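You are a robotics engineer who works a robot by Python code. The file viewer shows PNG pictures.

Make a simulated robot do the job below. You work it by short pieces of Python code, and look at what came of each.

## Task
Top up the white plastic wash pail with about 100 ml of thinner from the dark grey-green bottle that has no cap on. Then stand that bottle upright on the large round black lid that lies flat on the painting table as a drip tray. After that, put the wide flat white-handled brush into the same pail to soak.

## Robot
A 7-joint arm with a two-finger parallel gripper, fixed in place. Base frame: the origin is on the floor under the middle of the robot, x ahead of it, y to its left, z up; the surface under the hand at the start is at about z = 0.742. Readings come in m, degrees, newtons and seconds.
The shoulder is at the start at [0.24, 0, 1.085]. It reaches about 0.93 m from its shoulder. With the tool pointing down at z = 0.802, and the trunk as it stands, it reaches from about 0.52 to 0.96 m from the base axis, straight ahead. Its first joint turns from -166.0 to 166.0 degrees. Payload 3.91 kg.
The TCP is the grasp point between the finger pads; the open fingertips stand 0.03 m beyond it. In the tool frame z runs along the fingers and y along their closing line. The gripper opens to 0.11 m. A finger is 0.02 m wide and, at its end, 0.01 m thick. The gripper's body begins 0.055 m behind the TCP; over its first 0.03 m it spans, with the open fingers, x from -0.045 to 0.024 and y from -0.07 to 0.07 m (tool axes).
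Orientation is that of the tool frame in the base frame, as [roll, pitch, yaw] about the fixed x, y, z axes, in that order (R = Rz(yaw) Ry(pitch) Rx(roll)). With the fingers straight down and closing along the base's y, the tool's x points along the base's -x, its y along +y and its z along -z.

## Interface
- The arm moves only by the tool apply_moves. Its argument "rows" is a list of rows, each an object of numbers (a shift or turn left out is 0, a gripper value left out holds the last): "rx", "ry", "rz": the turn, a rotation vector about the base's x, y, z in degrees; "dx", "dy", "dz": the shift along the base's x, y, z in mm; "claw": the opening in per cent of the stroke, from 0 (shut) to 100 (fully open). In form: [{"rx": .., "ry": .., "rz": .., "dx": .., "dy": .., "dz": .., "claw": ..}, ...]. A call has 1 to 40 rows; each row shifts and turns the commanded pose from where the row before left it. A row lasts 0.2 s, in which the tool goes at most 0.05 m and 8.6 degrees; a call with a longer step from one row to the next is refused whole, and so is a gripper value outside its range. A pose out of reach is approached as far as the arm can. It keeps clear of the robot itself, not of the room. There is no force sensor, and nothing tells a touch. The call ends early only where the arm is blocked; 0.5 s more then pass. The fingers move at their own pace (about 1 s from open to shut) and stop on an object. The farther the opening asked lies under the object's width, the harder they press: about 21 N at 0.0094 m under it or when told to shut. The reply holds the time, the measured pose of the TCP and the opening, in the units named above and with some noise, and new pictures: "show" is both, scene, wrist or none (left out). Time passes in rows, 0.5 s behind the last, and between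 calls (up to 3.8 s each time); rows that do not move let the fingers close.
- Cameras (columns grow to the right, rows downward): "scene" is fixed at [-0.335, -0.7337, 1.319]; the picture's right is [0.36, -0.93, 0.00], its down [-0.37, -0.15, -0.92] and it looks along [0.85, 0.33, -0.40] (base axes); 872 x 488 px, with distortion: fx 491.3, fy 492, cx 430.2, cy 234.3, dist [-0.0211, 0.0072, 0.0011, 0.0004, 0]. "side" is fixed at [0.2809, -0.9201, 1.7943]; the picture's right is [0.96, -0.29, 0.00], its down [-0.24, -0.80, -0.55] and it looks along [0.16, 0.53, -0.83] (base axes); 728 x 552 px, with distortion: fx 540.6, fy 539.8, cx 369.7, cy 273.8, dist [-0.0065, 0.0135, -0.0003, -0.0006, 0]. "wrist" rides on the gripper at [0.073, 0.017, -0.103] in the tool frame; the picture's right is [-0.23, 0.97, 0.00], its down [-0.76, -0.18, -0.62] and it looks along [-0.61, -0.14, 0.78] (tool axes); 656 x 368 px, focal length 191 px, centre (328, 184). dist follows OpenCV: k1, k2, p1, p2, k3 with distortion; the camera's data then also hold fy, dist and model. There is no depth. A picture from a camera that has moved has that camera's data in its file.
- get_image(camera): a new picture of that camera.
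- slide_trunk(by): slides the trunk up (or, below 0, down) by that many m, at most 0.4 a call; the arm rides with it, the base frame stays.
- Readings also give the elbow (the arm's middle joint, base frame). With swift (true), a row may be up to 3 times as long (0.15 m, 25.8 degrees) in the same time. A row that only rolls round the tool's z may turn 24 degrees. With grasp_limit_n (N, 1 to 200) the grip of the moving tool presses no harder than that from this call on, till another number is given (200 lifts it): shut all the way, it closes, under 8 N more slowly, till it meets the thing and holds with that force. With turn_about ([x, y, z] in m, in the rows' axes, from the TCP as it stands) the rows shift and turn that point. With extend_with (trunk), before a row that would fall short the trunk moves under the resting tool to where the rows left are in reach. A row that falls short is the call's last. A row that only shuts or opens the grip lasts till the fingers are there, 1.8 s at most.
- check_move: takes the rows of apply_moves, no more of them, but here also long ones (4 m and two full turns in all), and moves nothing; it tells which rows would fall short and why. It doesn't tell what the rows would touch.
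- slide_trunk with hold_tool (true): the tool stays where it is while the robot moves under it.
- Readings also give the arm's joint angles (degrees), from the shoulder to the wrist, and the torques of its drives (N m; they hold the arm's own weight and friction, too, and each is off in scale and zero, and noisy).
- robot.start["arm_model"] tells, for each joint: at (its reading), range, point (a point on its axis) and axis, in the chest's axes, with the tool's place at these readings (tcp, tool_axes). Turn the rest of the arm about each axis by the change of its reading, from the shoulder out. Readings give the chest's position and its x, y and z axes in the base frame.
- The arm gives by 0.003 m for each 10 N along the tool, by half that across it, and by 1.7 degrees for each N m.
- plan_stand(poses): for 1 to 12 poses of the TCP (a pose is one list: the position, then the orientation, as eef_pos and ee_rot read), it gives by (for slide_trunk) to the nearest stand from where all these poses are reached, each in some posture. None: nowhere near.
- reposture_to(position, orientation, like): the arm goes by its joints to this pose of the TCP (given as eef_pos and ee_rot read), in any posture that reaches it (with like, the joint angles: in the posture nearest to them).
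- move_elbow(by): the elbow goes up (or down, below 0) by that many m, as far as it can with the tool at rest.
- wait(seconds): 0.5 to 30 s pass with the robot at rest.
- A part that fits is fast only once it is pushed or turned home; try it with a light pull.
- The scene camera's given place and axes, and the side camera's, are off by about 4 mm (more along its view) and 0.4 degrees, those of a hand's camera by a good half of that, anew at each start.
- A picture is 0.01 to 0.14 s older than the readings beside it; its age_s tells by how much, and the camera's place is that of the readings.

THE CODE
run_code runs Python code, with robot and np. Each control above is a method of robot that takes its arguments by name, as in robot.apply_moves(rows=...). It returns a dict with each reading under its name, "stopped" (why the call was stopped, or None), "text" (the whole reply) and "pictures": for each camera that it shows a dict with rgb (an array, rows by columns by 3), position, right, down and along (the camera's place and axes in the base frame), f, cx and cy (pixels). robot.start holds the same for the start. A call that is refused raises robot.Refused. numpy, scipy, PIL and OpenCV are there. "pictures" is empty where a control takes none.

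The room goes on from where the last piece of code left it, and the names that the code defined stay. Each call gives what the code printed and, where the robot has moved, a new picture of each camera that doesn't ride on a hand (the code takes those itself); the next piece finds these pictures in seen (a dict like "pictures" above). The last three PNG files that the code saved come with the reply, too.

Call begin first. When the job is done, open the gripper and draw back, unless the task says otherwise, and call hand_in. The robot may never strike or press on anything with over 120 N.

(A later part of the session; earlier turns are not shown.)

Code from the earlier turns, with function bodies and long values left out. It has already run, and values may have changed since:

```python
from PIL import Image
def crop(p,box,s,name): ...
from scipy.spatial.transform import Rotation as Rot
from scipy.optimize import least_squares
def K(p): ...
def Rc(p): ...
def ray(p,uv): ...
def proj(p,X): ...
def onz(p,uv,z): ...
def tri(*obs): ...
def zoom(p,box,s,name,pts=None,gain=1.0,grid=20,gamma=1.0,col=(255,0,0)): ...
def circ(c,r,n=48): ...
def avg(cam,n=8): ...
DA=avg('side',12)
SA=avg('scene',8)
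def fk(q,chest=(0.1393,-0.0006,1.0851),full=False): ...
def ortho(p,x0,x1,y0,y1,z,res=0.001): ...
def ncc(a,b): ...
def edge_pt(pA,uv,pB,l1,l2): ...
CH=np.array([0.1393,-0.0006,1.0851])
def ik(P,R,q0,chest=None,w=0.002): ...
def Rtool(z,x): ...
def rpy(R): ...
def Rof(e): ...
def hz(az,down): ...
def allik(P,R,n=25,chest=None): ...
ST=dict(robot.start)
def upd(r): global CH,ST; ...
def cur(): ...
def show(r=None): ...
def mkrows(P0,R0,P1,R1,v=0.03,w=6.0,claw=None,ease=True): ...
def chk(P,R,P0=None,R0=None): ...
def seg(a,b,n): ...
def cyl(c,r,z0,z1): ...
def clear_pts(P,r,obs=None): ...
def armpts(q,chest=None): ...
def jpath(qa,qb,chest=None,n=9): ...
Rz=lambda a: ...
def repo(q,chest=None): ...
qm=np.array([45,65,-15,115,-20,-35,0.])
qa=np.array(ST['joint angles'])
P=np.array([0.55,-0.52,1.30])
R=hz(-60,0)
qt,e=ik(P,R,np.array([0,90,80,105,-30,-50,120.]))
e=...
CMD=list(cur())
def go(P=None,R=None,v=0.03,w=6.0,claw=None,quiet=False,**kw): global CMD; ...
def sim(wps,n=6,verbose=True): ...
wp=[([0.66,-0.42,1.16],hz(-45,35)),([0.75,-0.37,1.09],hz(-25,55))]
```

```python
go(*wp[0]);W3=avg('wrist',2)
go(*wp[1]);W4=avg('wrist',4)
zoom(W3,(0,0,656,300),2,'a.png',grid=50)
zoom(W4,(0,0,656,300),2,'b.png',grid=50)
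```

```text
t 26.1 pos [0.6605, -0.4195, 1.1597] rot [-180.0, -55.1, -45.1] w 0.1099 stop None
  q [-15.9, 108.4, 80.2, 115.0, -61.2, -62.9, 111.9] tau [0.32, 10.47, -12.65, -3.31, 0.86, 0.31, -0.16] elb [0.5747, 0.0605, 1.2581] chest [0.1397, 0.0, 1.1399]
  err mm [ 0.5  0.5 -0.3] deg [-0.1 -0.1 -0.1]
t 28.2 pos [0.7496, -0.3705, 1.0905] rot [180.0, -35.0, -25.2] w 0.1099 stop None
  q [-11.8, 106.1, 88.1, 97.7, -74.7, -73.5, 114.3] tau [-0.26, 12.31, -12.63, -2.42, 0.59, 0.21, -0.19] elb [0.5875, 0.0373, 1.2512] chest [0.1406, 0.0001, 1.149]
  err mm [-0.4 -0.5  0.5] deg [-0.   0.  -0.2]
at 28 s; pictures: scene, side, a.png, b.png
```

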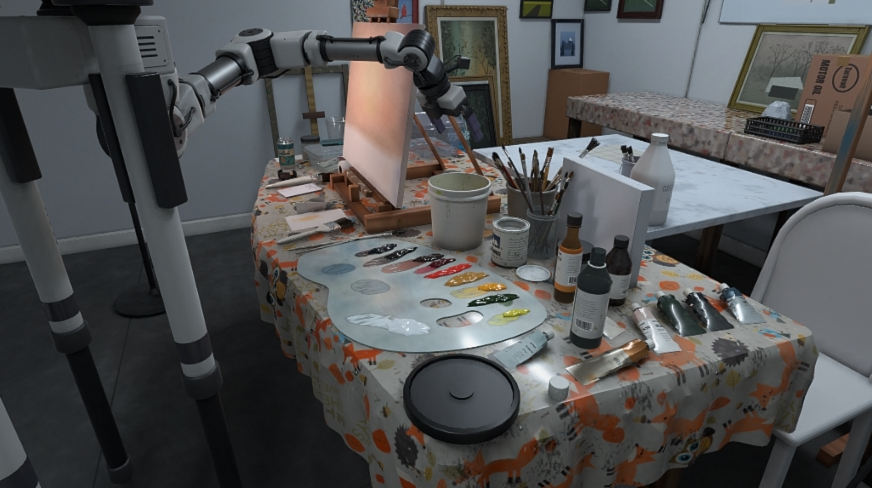

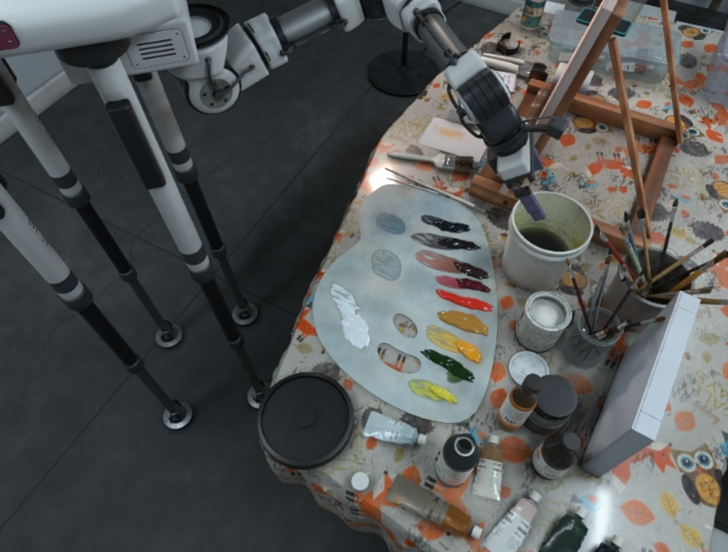

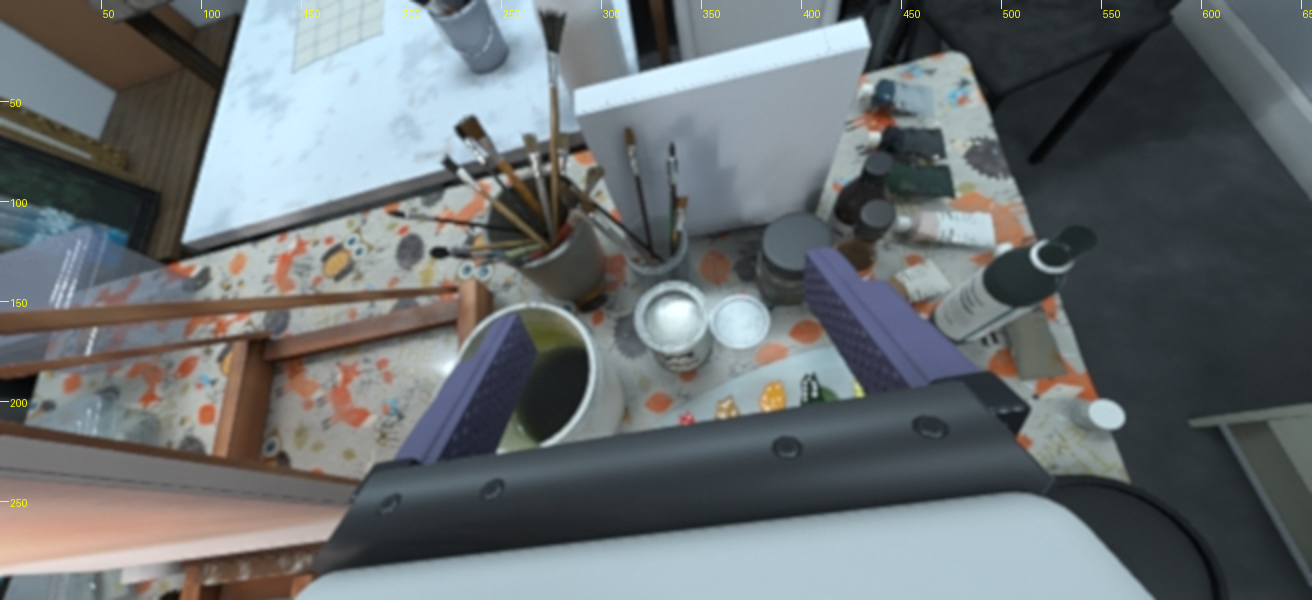

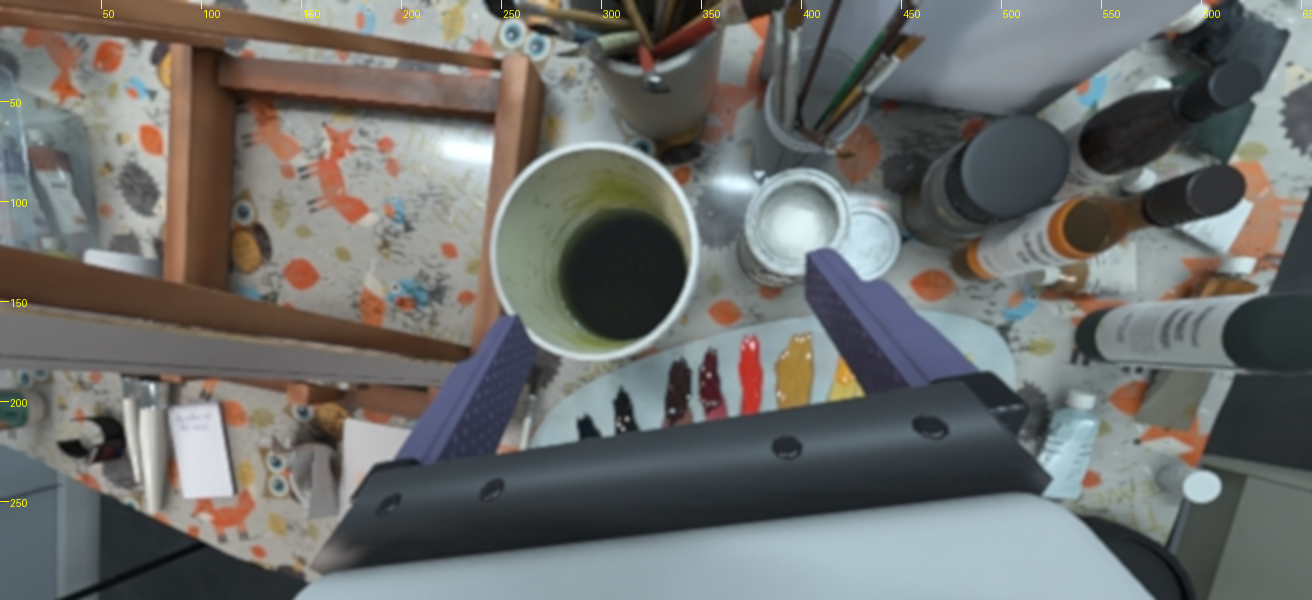

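```python
from scipy.ndimage import map_coordinates, gaussian_filter1d
def gray(p): return p.get('f32',p['rgb']).astype(np.float32).mean(2)
def edges(p,c,r,kind,ang=(0,360),n=72,win=4,thr=3,img=None):
    # kind: +1 brighter outward, -1 darker outward, 0 bright ridge
    g=gray(p) if img is None else img;t=np.radians(np.linspace(ang[0],ang[1],n,endpoint=False));out=[]
    u=np.c_[np.cos(t),np.sin(t),0*t];tt=np.c_[-np.sin(t),np.cos(t),0*t]
    A=proj(p,c+r*u);B=proj(p,c+r*u+1e-3*tt);C=proj(p,c+(r+1e-3)*u)
    T=B-A;T/=np.linalg.norm(T,axis=1)[:,None];N=np.c_[T[:,1],-T[:,0]];N*=np.sign(((C-A)*N).sum(1))[:,None]
    s=np.arange(-win,win+.01,0.1)
    for a,nn,tv in zip(A,N,T):
        pr=np.mean([map_coordinates(g,[a[1]+s*nn[1]+k*tv[1],a[0]+s*nn[0]+k*tv[0]],order=3,prefilter=False) for k in(-1,0,1)],0)
        d=pr if kind==0 else kind*np.gradient(gaussian_filter1d(pr,3,mode='nearest'),s)
        i=np.argmax(d)
        if 3<i<len(s)-4 and d[i]>thr: out.append(a+s[i]*nn)
    return np.array(out)
def cres(p,E,x):
    C=proj(p,circ(x[:3],x[3],360));out=[]
    for e in E:
        i=np.argmin(((C-e)**2).sum(1));T=C[(i+1)%360]-C[i-1];T/=np.linalg.norm(T);out.append((e-C[i])@[T[1],-T[0]])
    return np.array(out)
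def fitc(obs,x0,free=(0,1,2,3)):
    x0=np.array(x0,float);free=list(free)
    def f(y):
        x=x0.copy();x[free]=y;return np.concatenate([cres(p,E,x) for p,E in obs])
    s=least_squares(f,x0[free],loss='soft_l1',f_scale=0.3,x_scale=0.001,diff_step=1e-4);x=x0.copy();x[free]=s.x
    return x,[np.median(np.abs(cres(p,E,x))).round(2) for p,E in obs]
go([0.775,-0.345,1.02],hz(-20,55));W5=avg('wrist',4)
x=np.array([0.8435,-0.358,0.925,0.08])
for it in range(3):
    obs=[(p,edges(p,x[:3],x[3],0,win=5 if it<1 else 2.5)) for p in(W4,W5,DA,SA)]
    x,r=fitc(obs,x);print(x,r)
RIM=x
print('wrist only',fitc(obs[:2],x),'fixed only',fitc(obs[2:],x))
zoom(W5,(200,0,440,220),4,'a.png',pts=circ(x[:3],x[3]))
zoom(W4,(200,40,400,220),5,'b.png',pts=circ(x[:3],x[3]))
```

```text
t 29.9 pos [0.7738, -0.3459, 1.0204] rot [179.9, -34.8, -20.0] w 0.1099 stop None
  q [-13.4, 100.3, 94.9, 98.5, -66.5, -70.1, 108.3] tau [0.15, 13.75, -13.12, -1.71, 0.64, 0.13, -0.14] elb [0.5903, 0.0476, 1.2227] chest [0.1396, 0.0008, 1.1602]
  err mm [-1.2 -0.9  0.4] deg [-0.   0.2 -0.1]
[ 0.8495 -0.354   0.9261  0.0798] [np.float64(0.6), np.float64(0.21), np.float64(1.01), np.float64(0.23)]
[ 0.8504 -0.3535  0.9261  0.0799] [np.float64(0.38), np.float64(0.07), np.float64(1.25), np.float64(0.21)]
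[ 0.8503 -0.3535  0.9262  0.0798] [np.float64(0.41), np.float64(0.09), np.float64(1.16), np.float64(0.17)]
wrist only (array([ 0.8491, -0.3537,  0.9298,  0.0786]), [np.float64(0.23), np.float64(0.16)]) fixed only (array([ 0.8443, -0.3559,  0.9286,  0.0802]), [np.float64(0.1), np.float64(0.19)])
at 30 s; pictures: scene, side, a.png, b.png
```

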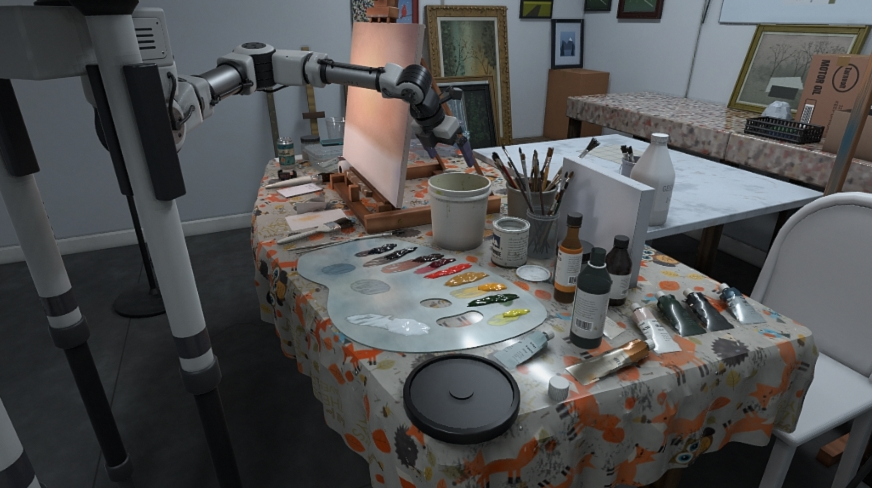

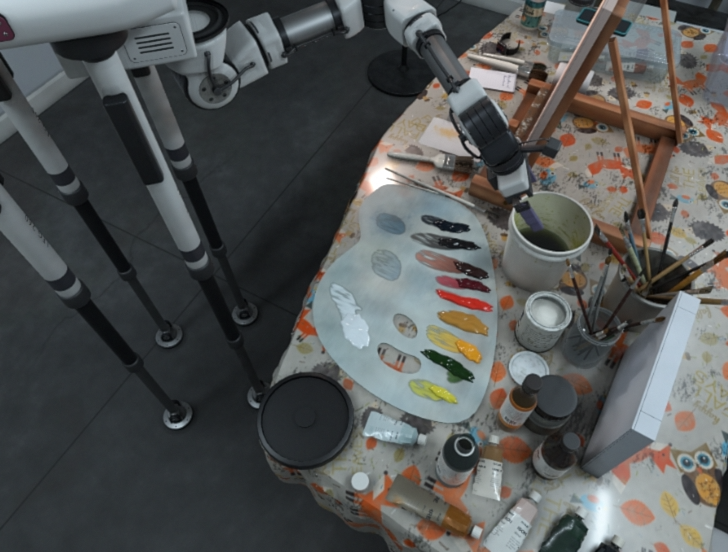

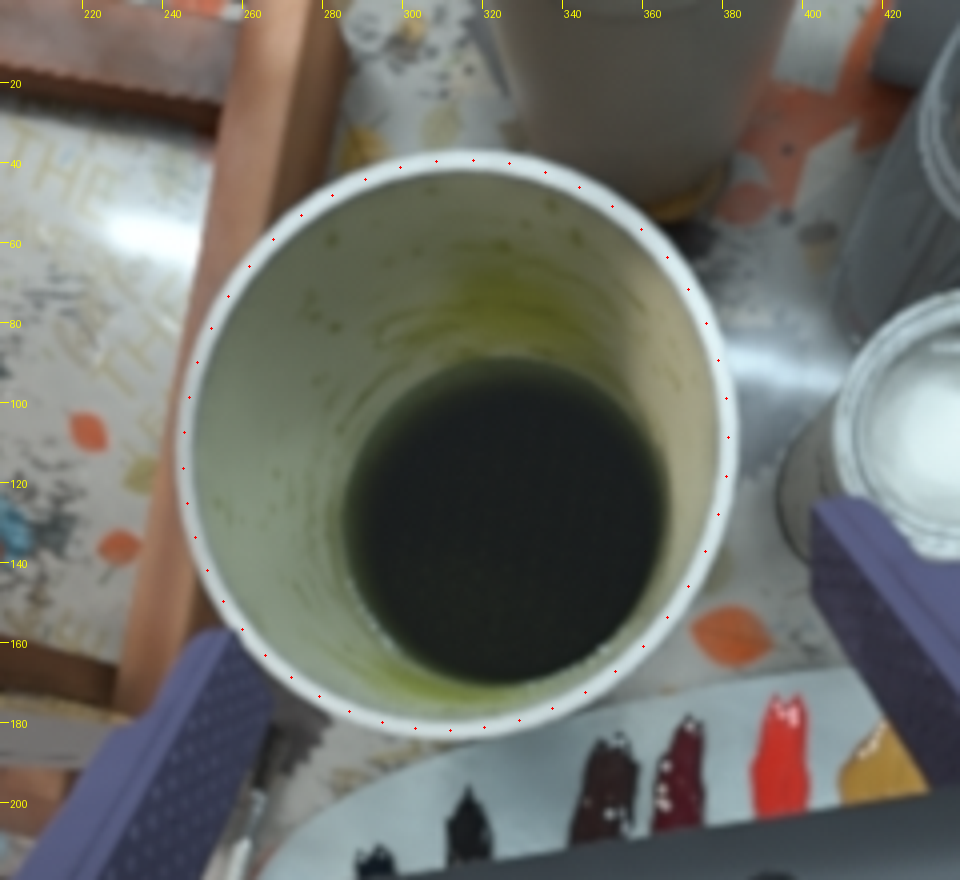

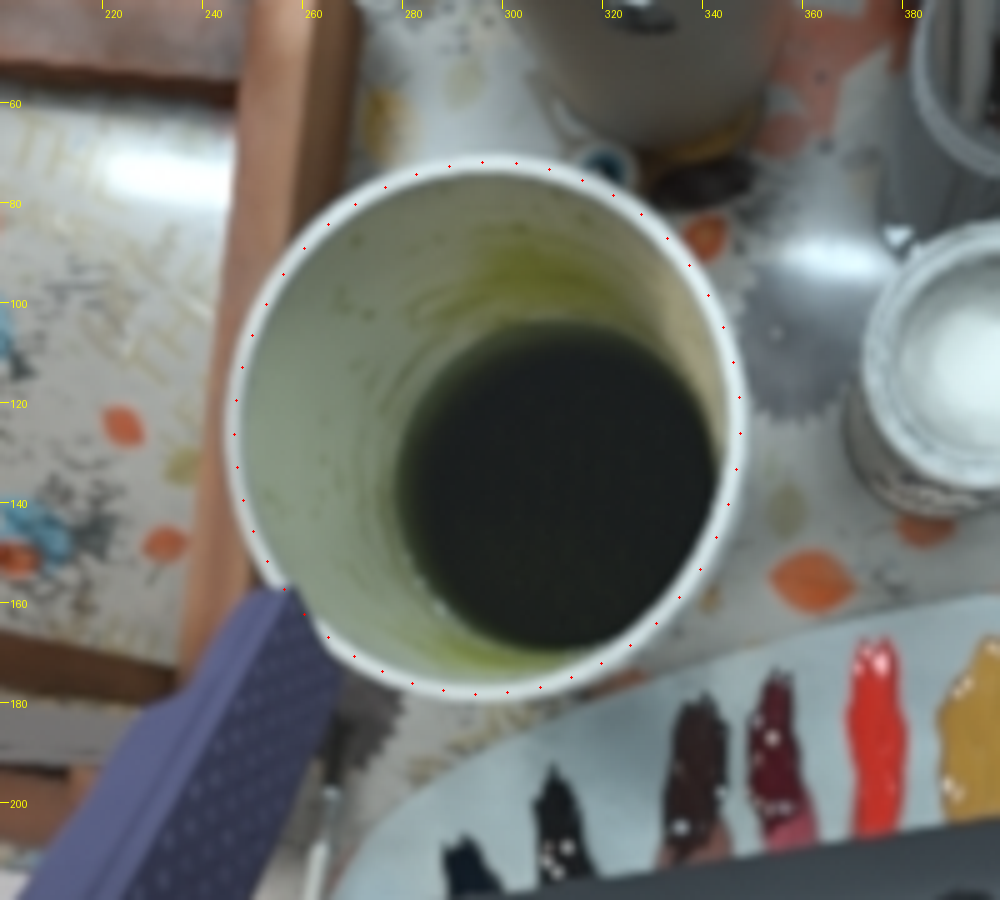

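```python
RIMO=obs
def rimfit(p,ang=(0,360),x0=None,free=(0,1,2)):
    x=np.array([0.8475,-0.3545,0.927,0.0797]) if x0 is None else np.array(x0)
    for it in range(3):
        E=edges(p,x[:3],x[3],0,ang=ang,win=4 if it<1 else 2.2,n=90);x,r=fitc([(p,E)],x,free)
    return x,r
rf={}
for n,p in(('W4',W4),('W5',W5),('DA',DA)):
    rf[n]=rimfit(p)[0];print(n,rf[n])
# joint fit of depth below rim & radius, each view in its own rim frame
def liq_edges(p,rim,dep,r,ang,win=3,n=60): return edges(p,np.r_[rim[:2],rim[2]-dep],r,1,ang=ang,win=win,n=n)
views=[(W4,rf['W4'],(-40,170)),(W5,rf['W5'],(0,360)),(DA,rf['DA'],(0,90))]
y=np.array([0.112,0.069])
for it in range(3):
    Es=[liq_edges(p,rim,y[0],y[1],ang,win=4 if it==0 else 2.5) for p,rim,ang in views]
    f=lambda y:np.concatenate([cres(p,E,np.r_[rim[:2],rim[2]-y[0],y[1]]) for (p,rim,ang),E in zip(views,Es)])
    s=least_squares(f,y,loss='soft_l1',f_scale=0.3,x_scale=1e-3,diff_step=1e-3);y=s.x;print(y,np.median(abs(s.fun)),[len(E) for E in Es])
LIQ0=y
zoom(W5,(260,60,400,200),6,'a.png',pts=circ(rf['W5'][:3]-[0,0,y[0]],y[1]))
zoom(DA,(500,185,600,265),10,'b.png',pts=circ(rf['DA'][:3]-[0,0,y[0]],y[1],72))
```

```text
W4 [ 0.8509 -0.3531  0.9265  0.0797]
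W5 [ 0.8501 -0.3537  0.9267  0.0797]
DA [ 0.8401 -0.3601  0.935   0.0797]
[0.1052 0.0682] 0.30339843696852453 [60, 60, 60]
[0.1051 0.0681] 0.310547751251273 [60, 60, 60]
[0.1051 0.0681] 0.3002094636706391 [60, 60, 60]
at 30 s; pictures: a.png, b.png
```

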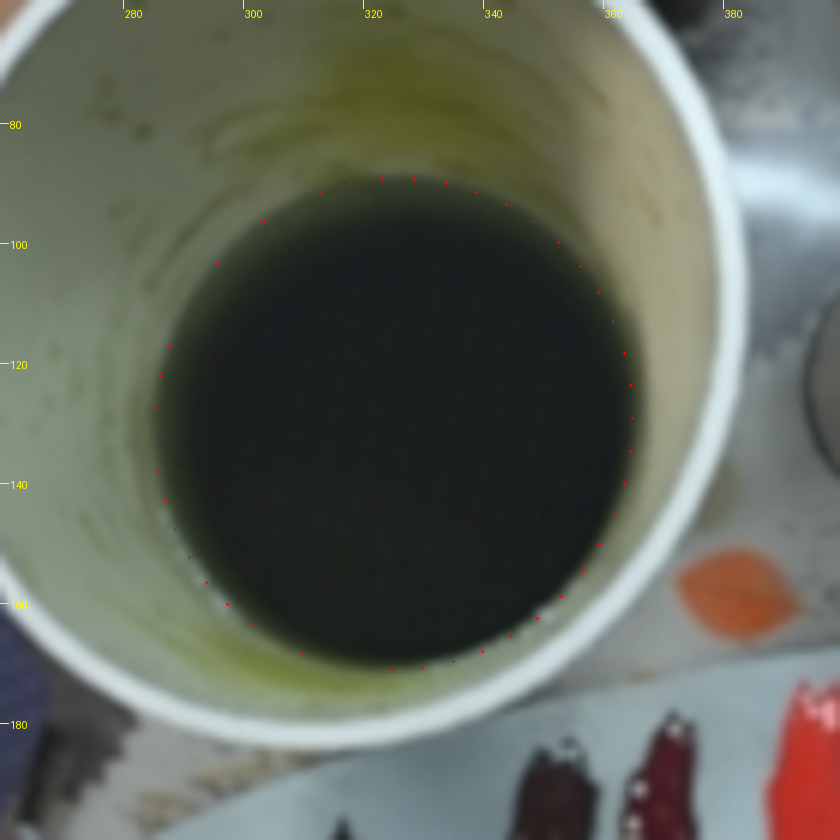

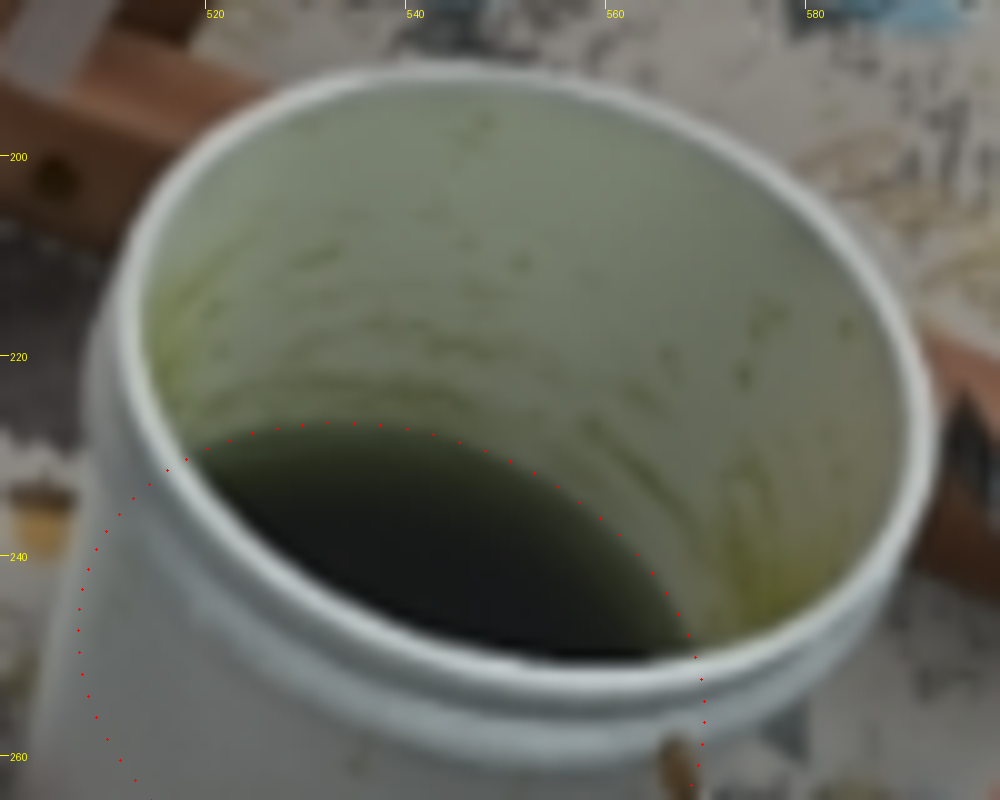

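```python
wp=[([0.72,-0.39,1.12],hz(-30,55)),([0.56,-0.60,1.12],hz(-60,55)),([0.49,-0.71,1.04],hz(-70,58))]
sim(wp)
for w_ in wp: go(*w_,quiet=True)
show()
W6=avg('wrist',4)
zoom(W6,(0,0,656,300),2,'a.png',grid=50)
u,v=proj(W6,[0.495,-0.728,0.94])[0].astype(int)
zoom(W6,(u-50,v-50,u+50,v+50),8,'b.png',gamma=0.5)
```

```text
sim [ 0.72 -0.39  1.12] [-10. 107.  86.  99. -77. -74. 116.] 0.0 elb [0.58 0.03 1.27] (np.float64(0.073), 'brushes')
sim [ 0.56 -0.6   1.12] [ 18. 105.  87.  85. -79. -70. 132.] 0.0 elb [ 0.56 -0.14  1.25] (np.float64(0.117), 'brushes')
sim [ 0.49 -0.71  1.04] [ 38.  97.  92.  64. -78. -65. 143.] 0.0 elb [ 0.5  -0.25  1.2 ] (np.float64(0.086), 'orange')
every row is in reach
t 36.7 pos [0.4894, -0.7098, 1.0397] rot [-179.8, -32.1, -70.2] w 0.1099 stop None
  q [38.1, 97.1, 92.3, 65.1, -78.5, -64.5, 142.7] tau [-0.33, 16.5, -11.28, -1.22, 0.48, 0.5, -0.21] elb [0.5002, -0.2473, 1.2042] chest [0.1396, 0.0001, 1.1613]
at 37 s; pictures: scene, side, a.png, b.png
```

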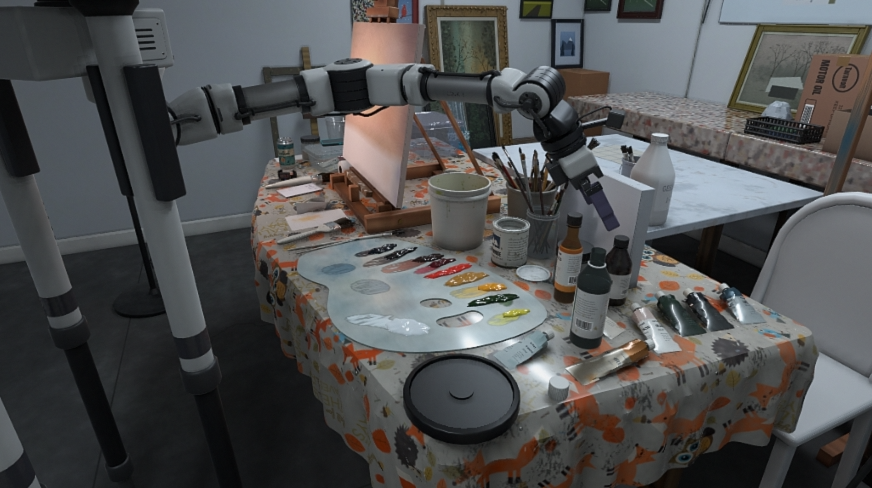

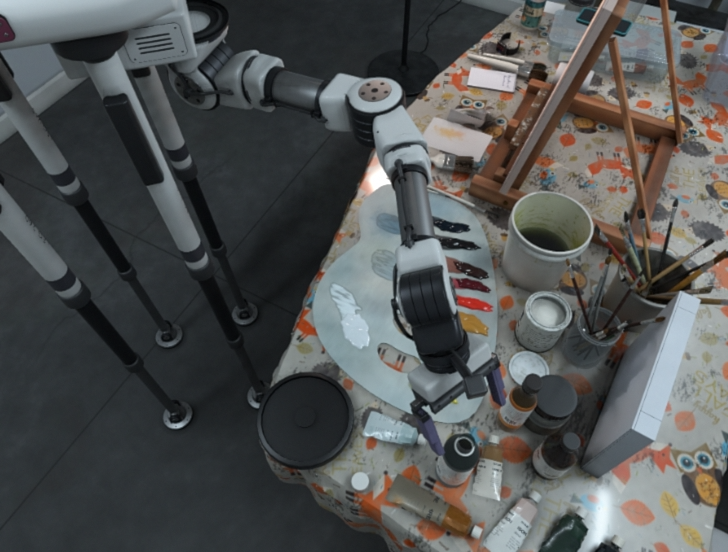

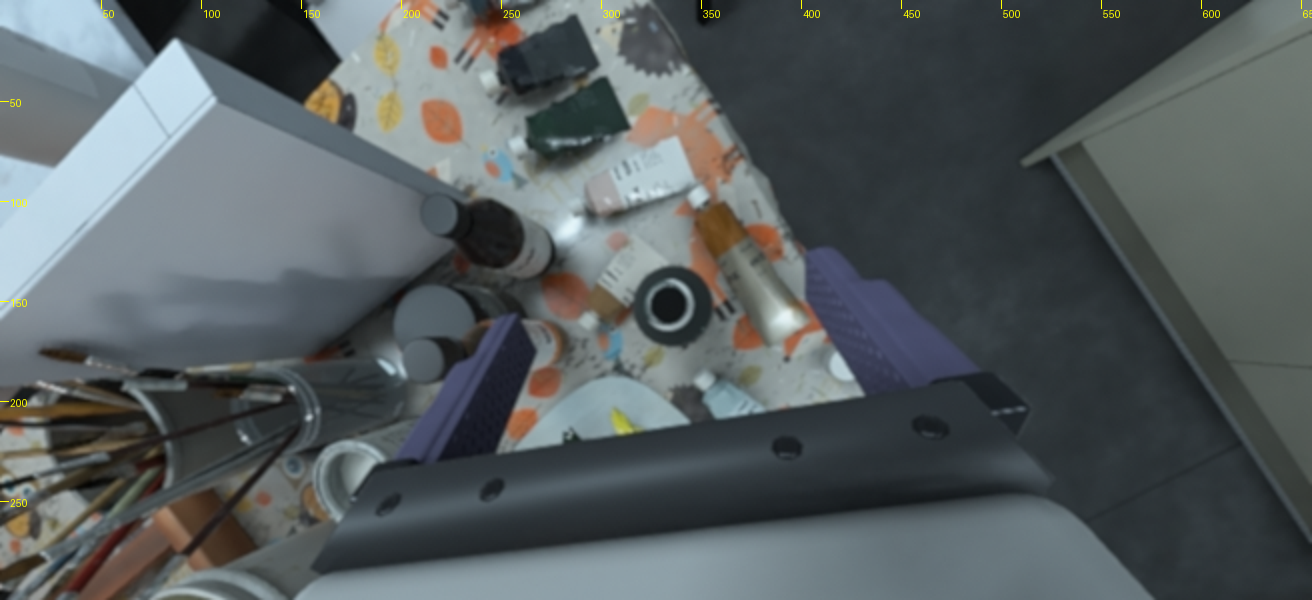

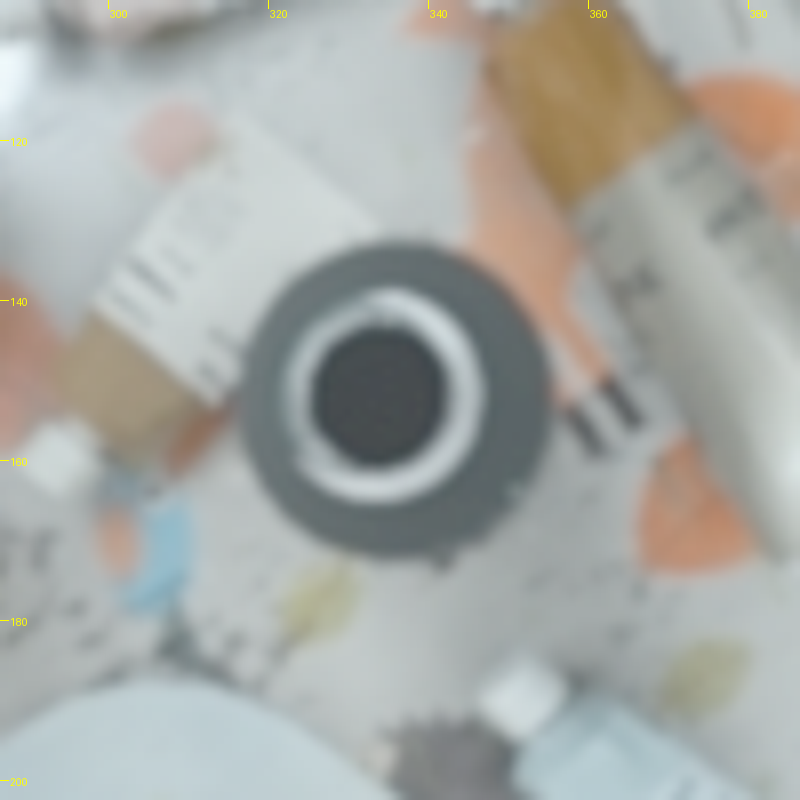

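```python
print(onz(W6,(335.8,152.4),0.89),onz(W6,(334.3,152),0.92))
B=np.array([0.497,-0.727]);AZ=-70;H=np.array([np.cos(np.radians(AZ)),np.sin(np.radians(AZ))])
wp=[(np.r_[B-0.12*H,1.04],hz(AZ,35)),(np.r_[B-0.13*H,0.93],hz(AZ,12))]
sim(wp)
for w_ in wp: go(*w_)
W7=avg('wrist',4)
zoom(W7,(0,0,656,300),2,'a.png',grid=50)
zoom(W7,(250,0,420,200),5,'b.png',gamma=0.6,grid=10)
```

```text
[ 0.501  -0.7305  0.89  ] [ 0.5004 -0.7298  0.92  ]
sim [ 0.456  -0.6142  1.04  ] [ 17.  94.  94. 107. -42. -59. 108.] 0.0 elb [ 0.57 -0.14  1.19] (np.float64(0.089), 'orange')
sim [ 0.4525 -0.6048  0.93  ] [ 12.  70. 105. 108.  14. -54.  90.] 0.0 elb [ 0.56 -0.11  1.03] (np.float64(0.099), 'orange')
every row is in reach
t 38.5 pos [0.4556, -0.614, 1.0397] rot [-179.9, -55.0, -70.3] w 0.1099 stop None
  q [17.4, 95.8, 95.0, 107.5, -41.9, -57.3, 106.7] tau [-0.48, 12.96, -13.88, -1.02, 0.74, 0.18, -0.14] elb [0.5729, -0.141, 1.1969] chest [0.1397, -0.0017, 1.1634]
  err mm [-0.4  0.2 -0.3] deg [ 0.  -0.1 -0.2]
t 40.4 pos [0.4517, -0.6046, 0.9306] rot [-178.4, -77.9, -71.7] w 0.1099 stop None
  q [13.0, 72.0, 106.1, 108.3, 13.7, -54.6, 88.1] tau [0.75, 10.98, -12.29, 2.15, 0.98, 0.04, -0.2] elb [0.5626, -0.1091, 1.0396] chest [0.1396, -0.0017, 1.1634]
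  err mm [-0.8  0.2  0.6] deg [ 0.2 -0.3 -0.1]
at 40 s; pictures: scene, side, a.png, b.png
```

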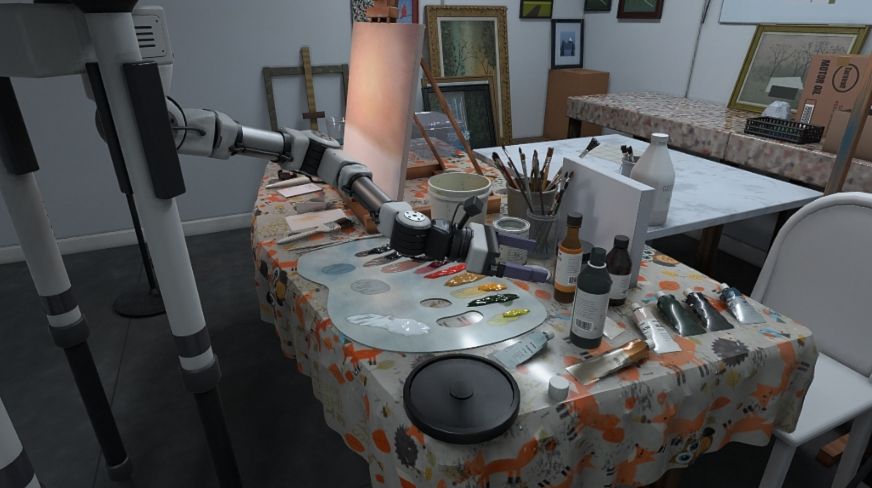

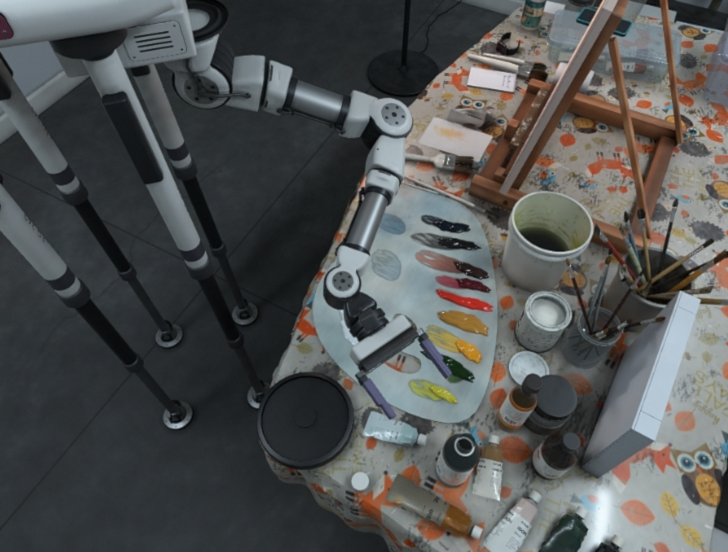

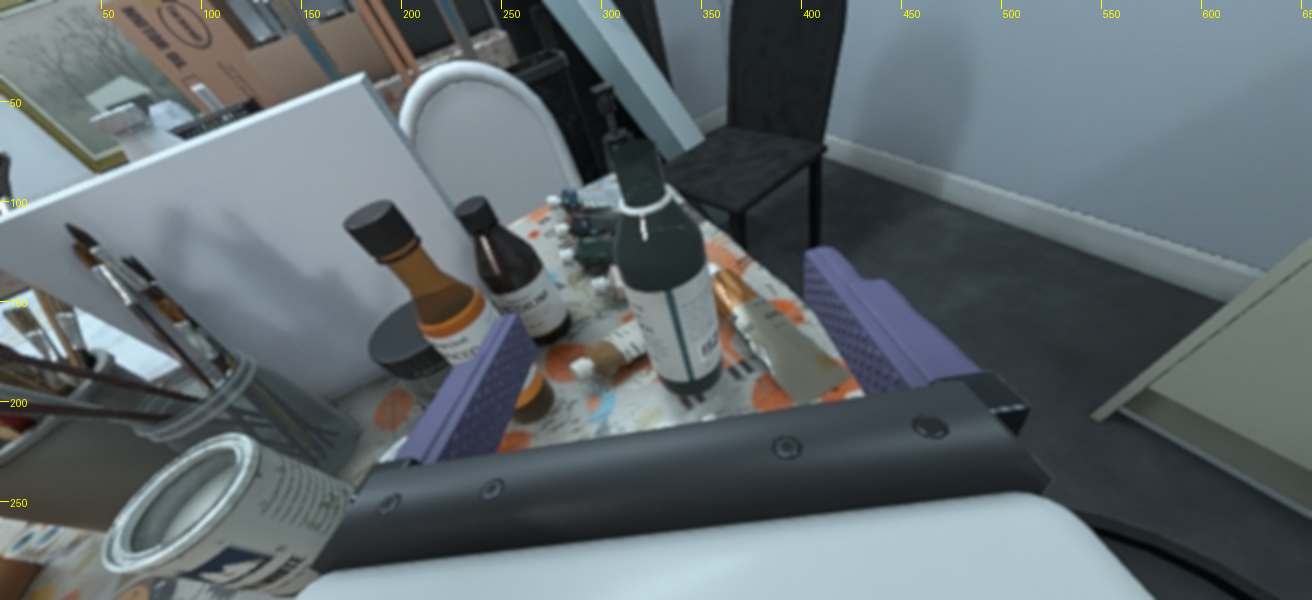

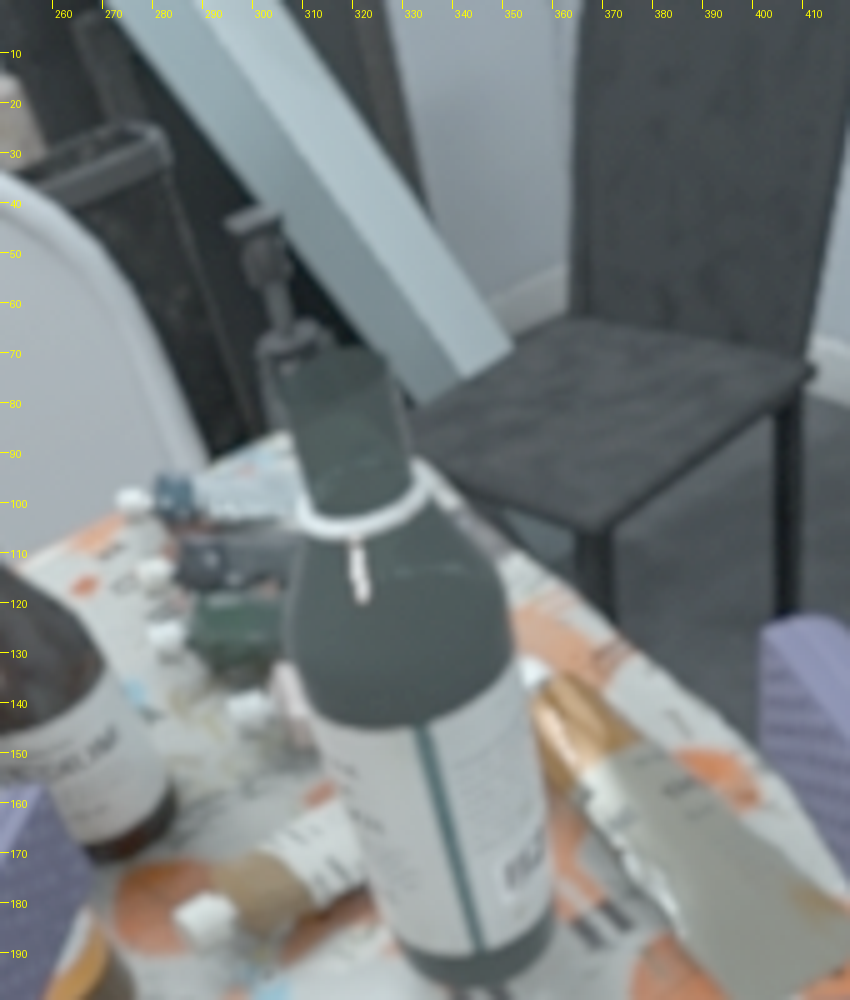

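```python
def side_pt(p,uv,c):
    o,v=ray(p,uv);d=np.array(c)-o[:2];t=(d@v[:2])/(v[:2]@v[:2]);X=o+t*v
    n=np.array([-v[1],v[0]]);n/=np.linalg.norm(n);return round(X[2],4),round((X[:2]-c)@n,4)
B=np.array([0.5007,-0.7300])
for uv in[(305,75),(326.5,71),(312,100),(331.5,93),(309,103),(334.5,96),(306.5,127),(350.5,120),(311,139),(352.5,131),(328,190),(360,183)]: print(uv,side_pt(W7,uv,B))
Bs=onz(SA,(596.3,263),0.9217)[:2]
for uv in[(590.8,250),(605.5,251),(589.5,262),(604,263),(577,277),(610.5,281),(576,286),(610,291),(569.3,336),(600.5,342)]: print(uv,side_pt(SA,uv,Bs))
def prof_pts(c,prof,n=40): return np.vstack([circ([c[0],c[1],z],r,n) for z,r in prof])
prof=[(0.751,0.030),(0.862,0.031),(0.885,0.031),(0.917,0.0165),(0.946,0.0135)]
a=zoom(W7,(290,55,380,205),6,None,gamma=0.6,grid=10,pts=prof_pts(B,prof))
b=zoom(W7,(290,55,380,205),6,None,gain=4,gamma=2,grid=10)
c=zoom(SA,(560,230,630,355),7.2,None,gain=5,gamma=2,grid=10)
Image.fromarray(np.hstack([a,b,c])).save('a.png')
```

```text
(305, 75) (np.float64(0.9481), np.float64(0.0117))
(326.5, 71) (np.float64(0.9455), np.float64(-0.0111))
(312, 100) (np.float64(0.9206), np.float64(0.0124))
(331.5, 93) (np.float64(0.9218), np.float64(-0.0113))
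(309, 103) (np.float64(0.9185), np.float64(0.0168))
(334.5, 96) (np.float64(0.9176), np.float64(-0.0139))
(306.5, 127) (np.float64(0.891), np.float64(0.0292))
(350.5, 120) (np.float64(0.8828), np.float64(-0.0276))
(311, 139) (np.float64(0.8717), np.float64(0.0292))
(352.5, 131) (np.float64(0.8656), np.float64(-0.0279))
(328, 190) (np.float64(0.7576), np.float64(0.0326))
(360, 183) (np.float64(0.7521), np.float64(-0.0267))
(590.8, 250) (np.float64(0.9453), np.float64(0.0124))
(605.5, 251) (np.float64(0.9475), np.float64(-0.0121))
(589.5, 262) (np.float64(0.9217), np.float64(0.0117))
(604, 263) (np.float64(0.9241), np.float64(-0.0128))
(577, 277) (np.float64(0.8883), np.float64(0.0294))
(610.5, 281) (np.float64(0.8914), np.float64(-0.0284))
(576, 286) (np.float64(0.8696), np.float64(0.029))
(610, 291) (np.float64(0.8713), np.float64(-0.0304))
(569.3, 336) (np.float64(0.7593), np.float64(0.0287))
(600.5, 342) (np.float64(0.7601), np.float64(-0.0289))
at 40 s; pictures: a.png
```

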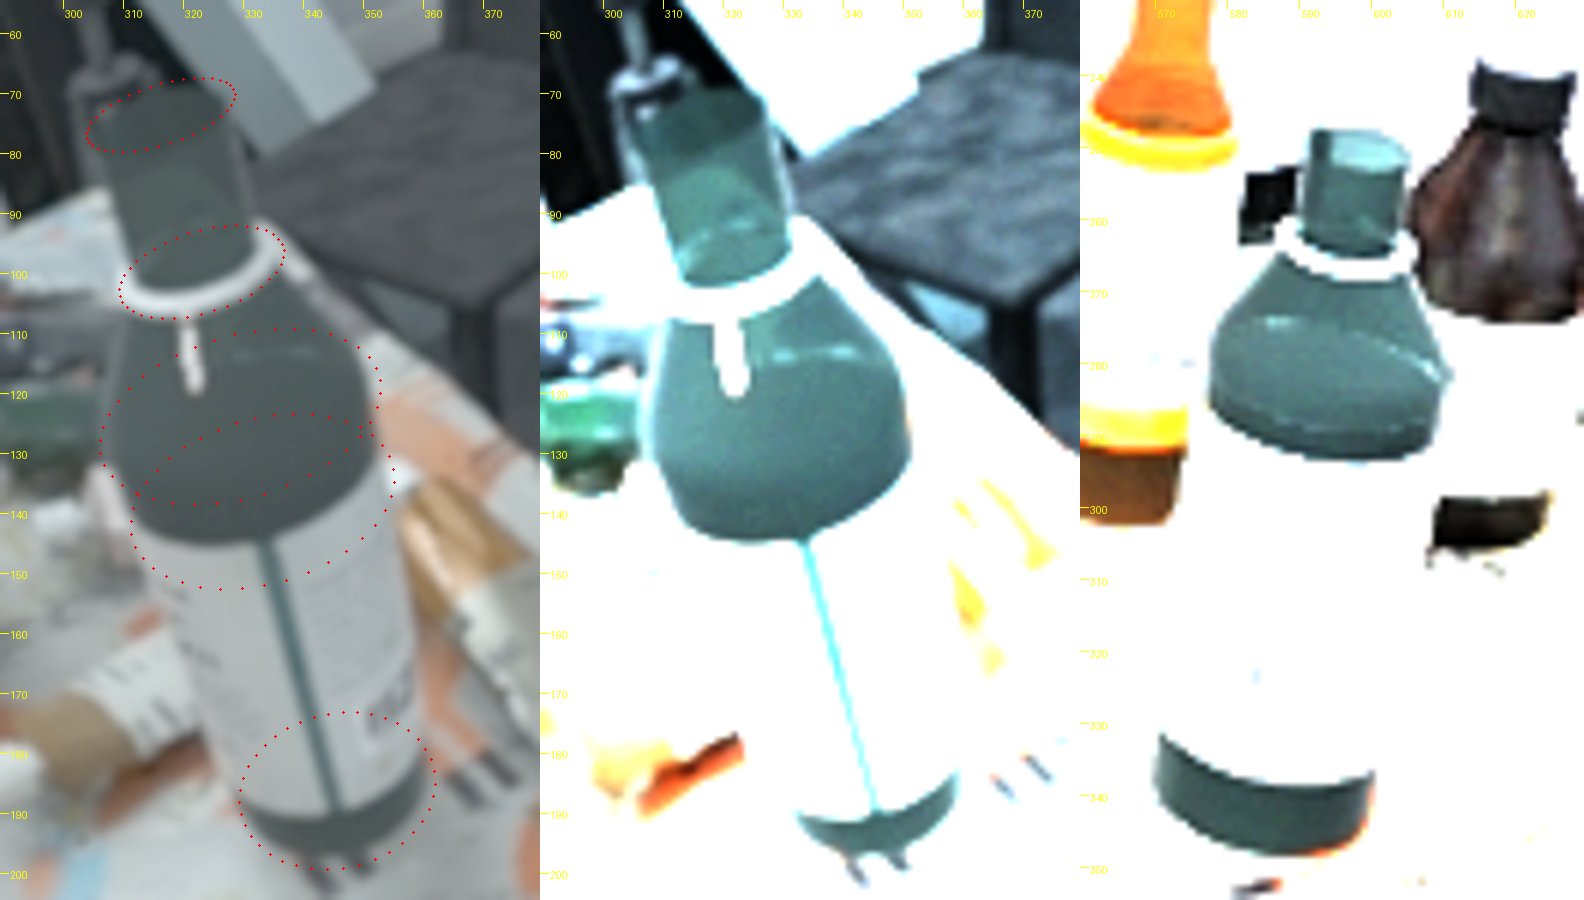

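```python
def lev_from(p,uv,c,r,back=True):
    o,v=ray(p,uv);d=o[:2]-c;a=v[:2]@v[:2];b=2*d@v[:2];cc=d@d-r*r;D=max(0,b*b-4*a*cc)
    t=(-b+(1 if back else -1)*np.sqrt(D))/(2*a);return round((o+t*v)[2],4)
print([lev_from(SA,uv,Bs,0.028) for uv in[(587,274),(600,276.8),(606,280)]],[lev_from(SA,uv,Bs,0.028,False) for uv in[(590,288.3),(600,289)]])
print([lev_from(W7,uv,B,0.028) for uv in[(330,113.8),(339,113)]])
print('base front',lev_from(W7,(345.5,196.5),B,0.028,False),lev_from(SA,(585,347.8),Bs,0.028,False),'label top',lev_from(W7,(333.5,144.3),B,0.029,False),lev_from(SA,(594,293.4),Bs,0.029,False))
IP=np.array([[0.002,0.0265],[0.005,0.028],[0.135,0.028],[0.142,0.0268],[0.168,0.0125],[0.171,0.0108],[0.195,0.0108]])
def vret(th,IP=IP,head=0.0):
    s=np.linspace(IP[0,0],IP[-1,0],800);r=np.interp(s,IP[:,0],IP[:,1]);t=np.radians(th)
    zl=IP[-1,0]*np.cos(t)-IP[-1,1]*np.sin(t)+head
    h=np.clip((zl-s*np.cos(t))/np.sin(t)/r,-1,1)
    return (r*r*(np.pi/2+np.arcsin(h)+h*np.sqrt(1-h*h))).mean()*(s[-1]-s[0])*1e6
print('V0',np.pi*0.028**2*0.128*1e6)
print([(t,round(vret(t))) for t in range(50,96,2)])
RG=hz(AZ,12);ZG=0.835
wp=[(np.r_[B-0.10*H,ZG+0.02],RG),(np.r_[B-0.05*H,ZG+0.006],RG)]
sim(wp+[(np.r_[B,ZG],RG)])
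for w_ in wp: go(*w_,v=0.02)
W8=avg('wrist',3)
prof=[(0.752,0.029),(0.87,0.029),(0.885,0.029),(0.918,0.015),(0.945,0.012)]
zoom(W8,(150,0,530,280),3,'a.png',grid=50,pts=prof_pts(B,prof),gamma=0.7)
```

```text
[np.float64(0.8846), np.float64(0.8825), np.float64(0.8819)] [np.float64(0.8842), np.float64(0.8848)]
[np.float64(0.8811), np.float64(0.8814)]
base front 0.7568 0.7587 label top 0.8727 0.8761
V0 315.265105973043
[(50, 382), (52, 381), (54, 381), (56, 379), (58, 377), (60, 375), (62, 372), (64, 368), (66, 363), (68, 357), (70, 350), (72, 340), (74, 329), (76, 314), (78, 293), (80, 265), (82, 233), (84, 199), (86, 164), (88, 129), (90, 95), (92, 65), (94, 38)]
sim [ 0.4665 -0.636   0.855 ] [ 17.  65. 108.  94.  24. -47.  82.] 0.0 elb [ 0.54 -0.13  1.  ] (np.float64(0.058), 'table')
sim [ 0.4836 -0.683   0.841 ] [ 25.  64. 104.  81.  25. -41.  79.] 0.0 elb [ 0.52 -0.17  1.  ] (np.float64(0.044), 'table')
sim [ 0.5007 -0.73    0.835 ] [ 33.  65. 100.  67.  26. -35.  75.] 0.0 elb [ 0.49 -0.21  1.  ] (np.float64(0.038), 'table')
every row is in reach
t 42.5 pos [0.4655, -0.6349, 0.8554] rot [-178.6, -77.8, -71.5] w 0.1099 stop None
  q [17.8, 65.3, 107.7, 93.8, 23.2, -47.4, 81.9] tau [0.32, 11.55, -12.01, 2.62, 0.95, -0.18, -0.2] elb [0.5373, -0.1309, 1.002] chest [0.1396, -0.0017, 1.1639]
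  err mm [-1.   1.1  0.4] deg [ 0.3 -0.2 -0.1]
t 43.9 pos [0.4839, -0.6812, 0.8398] rot [-178.6, -77.8, -71.5] w 0.1099 stop None
  q [24.9, 64.4, 104.2, 81.0, 24.5, -41.4, 78.9] tau [0.05, 13.25, -11.67, 2.5, 0.73, -0.15, -0.17] elb [0.5168, -0.1669, 1.0008] chest [0.1396, -0.0017, 1.1639]
  err mm [ 0.3  1.8 -1.2] deg [ 0.3 -0.2 -0.1]
at 44 s; pictures: scene, side, a.png
```

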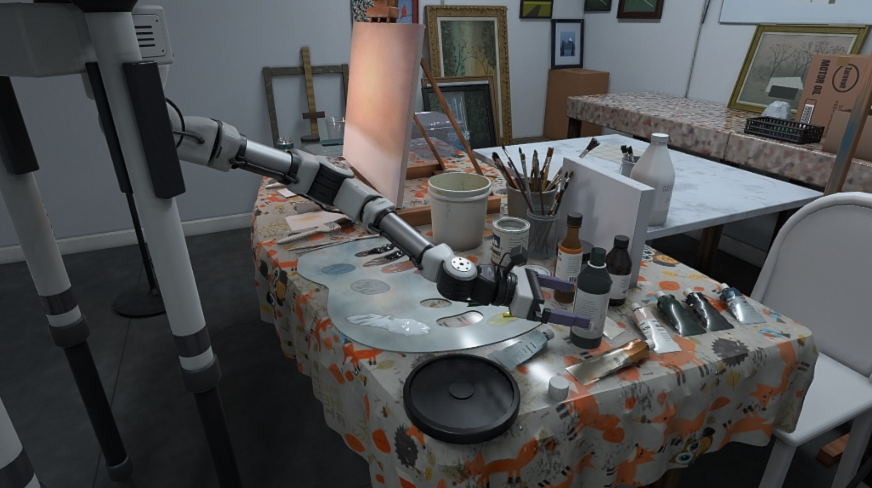

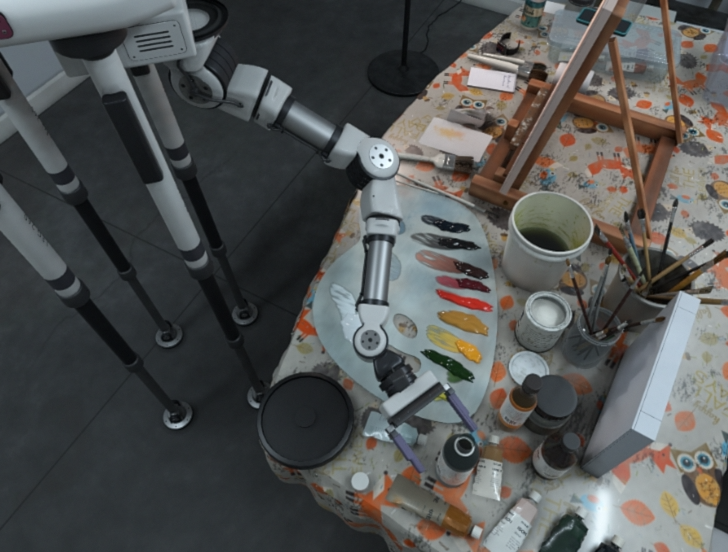

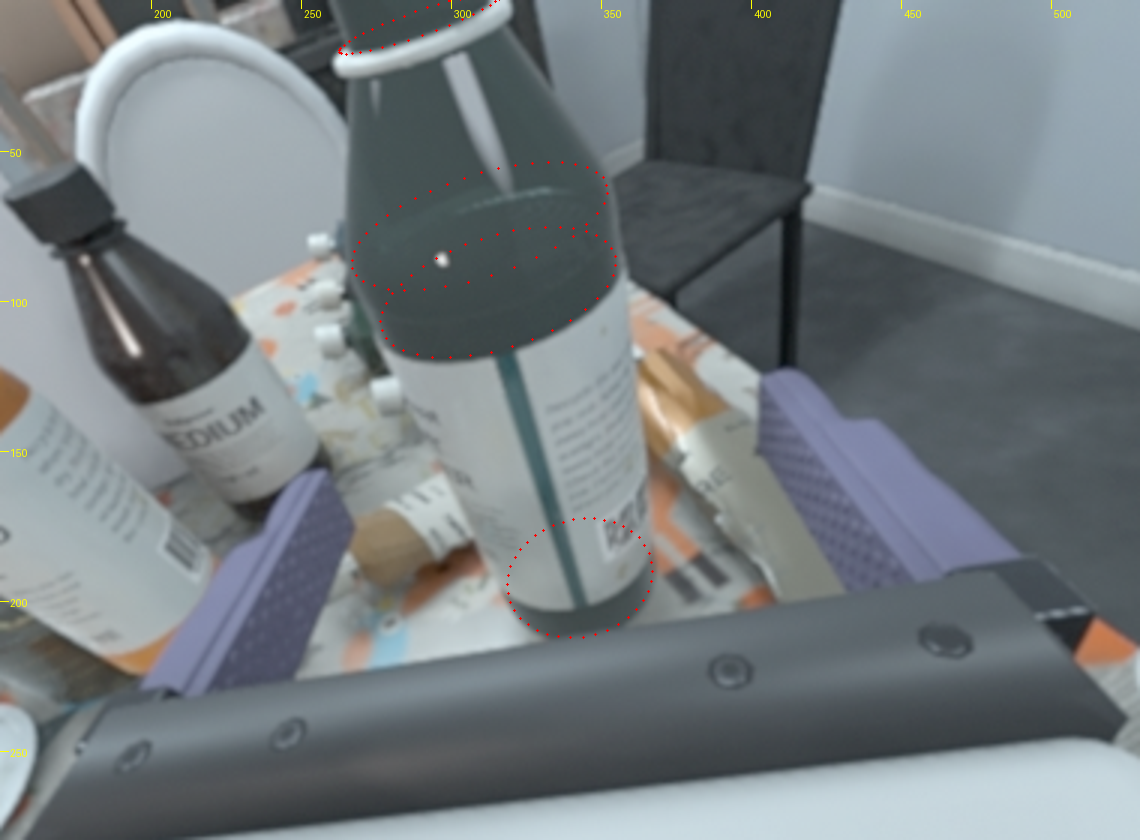

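```python
go(np.r_[B,ZG],RG,v=0.012)
def grip(c,**kw):
    r=upd(robot.apply_moves(rows=[{'claw':c}],**kw));show();return r
grip(66)
W9=avg('wrist',3)
zoom(W9,(150,0,530,280),3,'a.png',grid=50,pts=prof_pts(B,prof),gamma=0.7)
```

```text
t 45.8 pos [0.5015, -0.7296, 0.8351] rot [-178.7, -77.9, -71.4] w 0.1099 stop None
  q [33.4, 64.6, 100.0, 66.3, 25.7, -34.4, 75.4] tau [-0.07, 14.62, -10.94, 1.78, 0.63, -0.25, -0.14] elb [0.4901, -0.2056, 1.0021] chest [0.1396, -0.0017, 1.1639]
  err mm [0.8 0.4 0.1] deg [ 0.2 -0.2 -0.1]
t 46.8 pos [0.5014, -0.7296, 0.8352] rot [-178.7, -77.9, -71.4] w 0.0731 stop None
  q [33.4, 64.6, 100.0, 66.3, 25.7, -34.5, 75.4] tau [0.32, 14.92, -10.86, 1.76, 0.66, -0.2, -0.15] elb [0.4901, -0.2056, 1.0021] chest [0.1396, -0.0017, 1.1639]
at 47 s; pictures: scene, side, a.png
```

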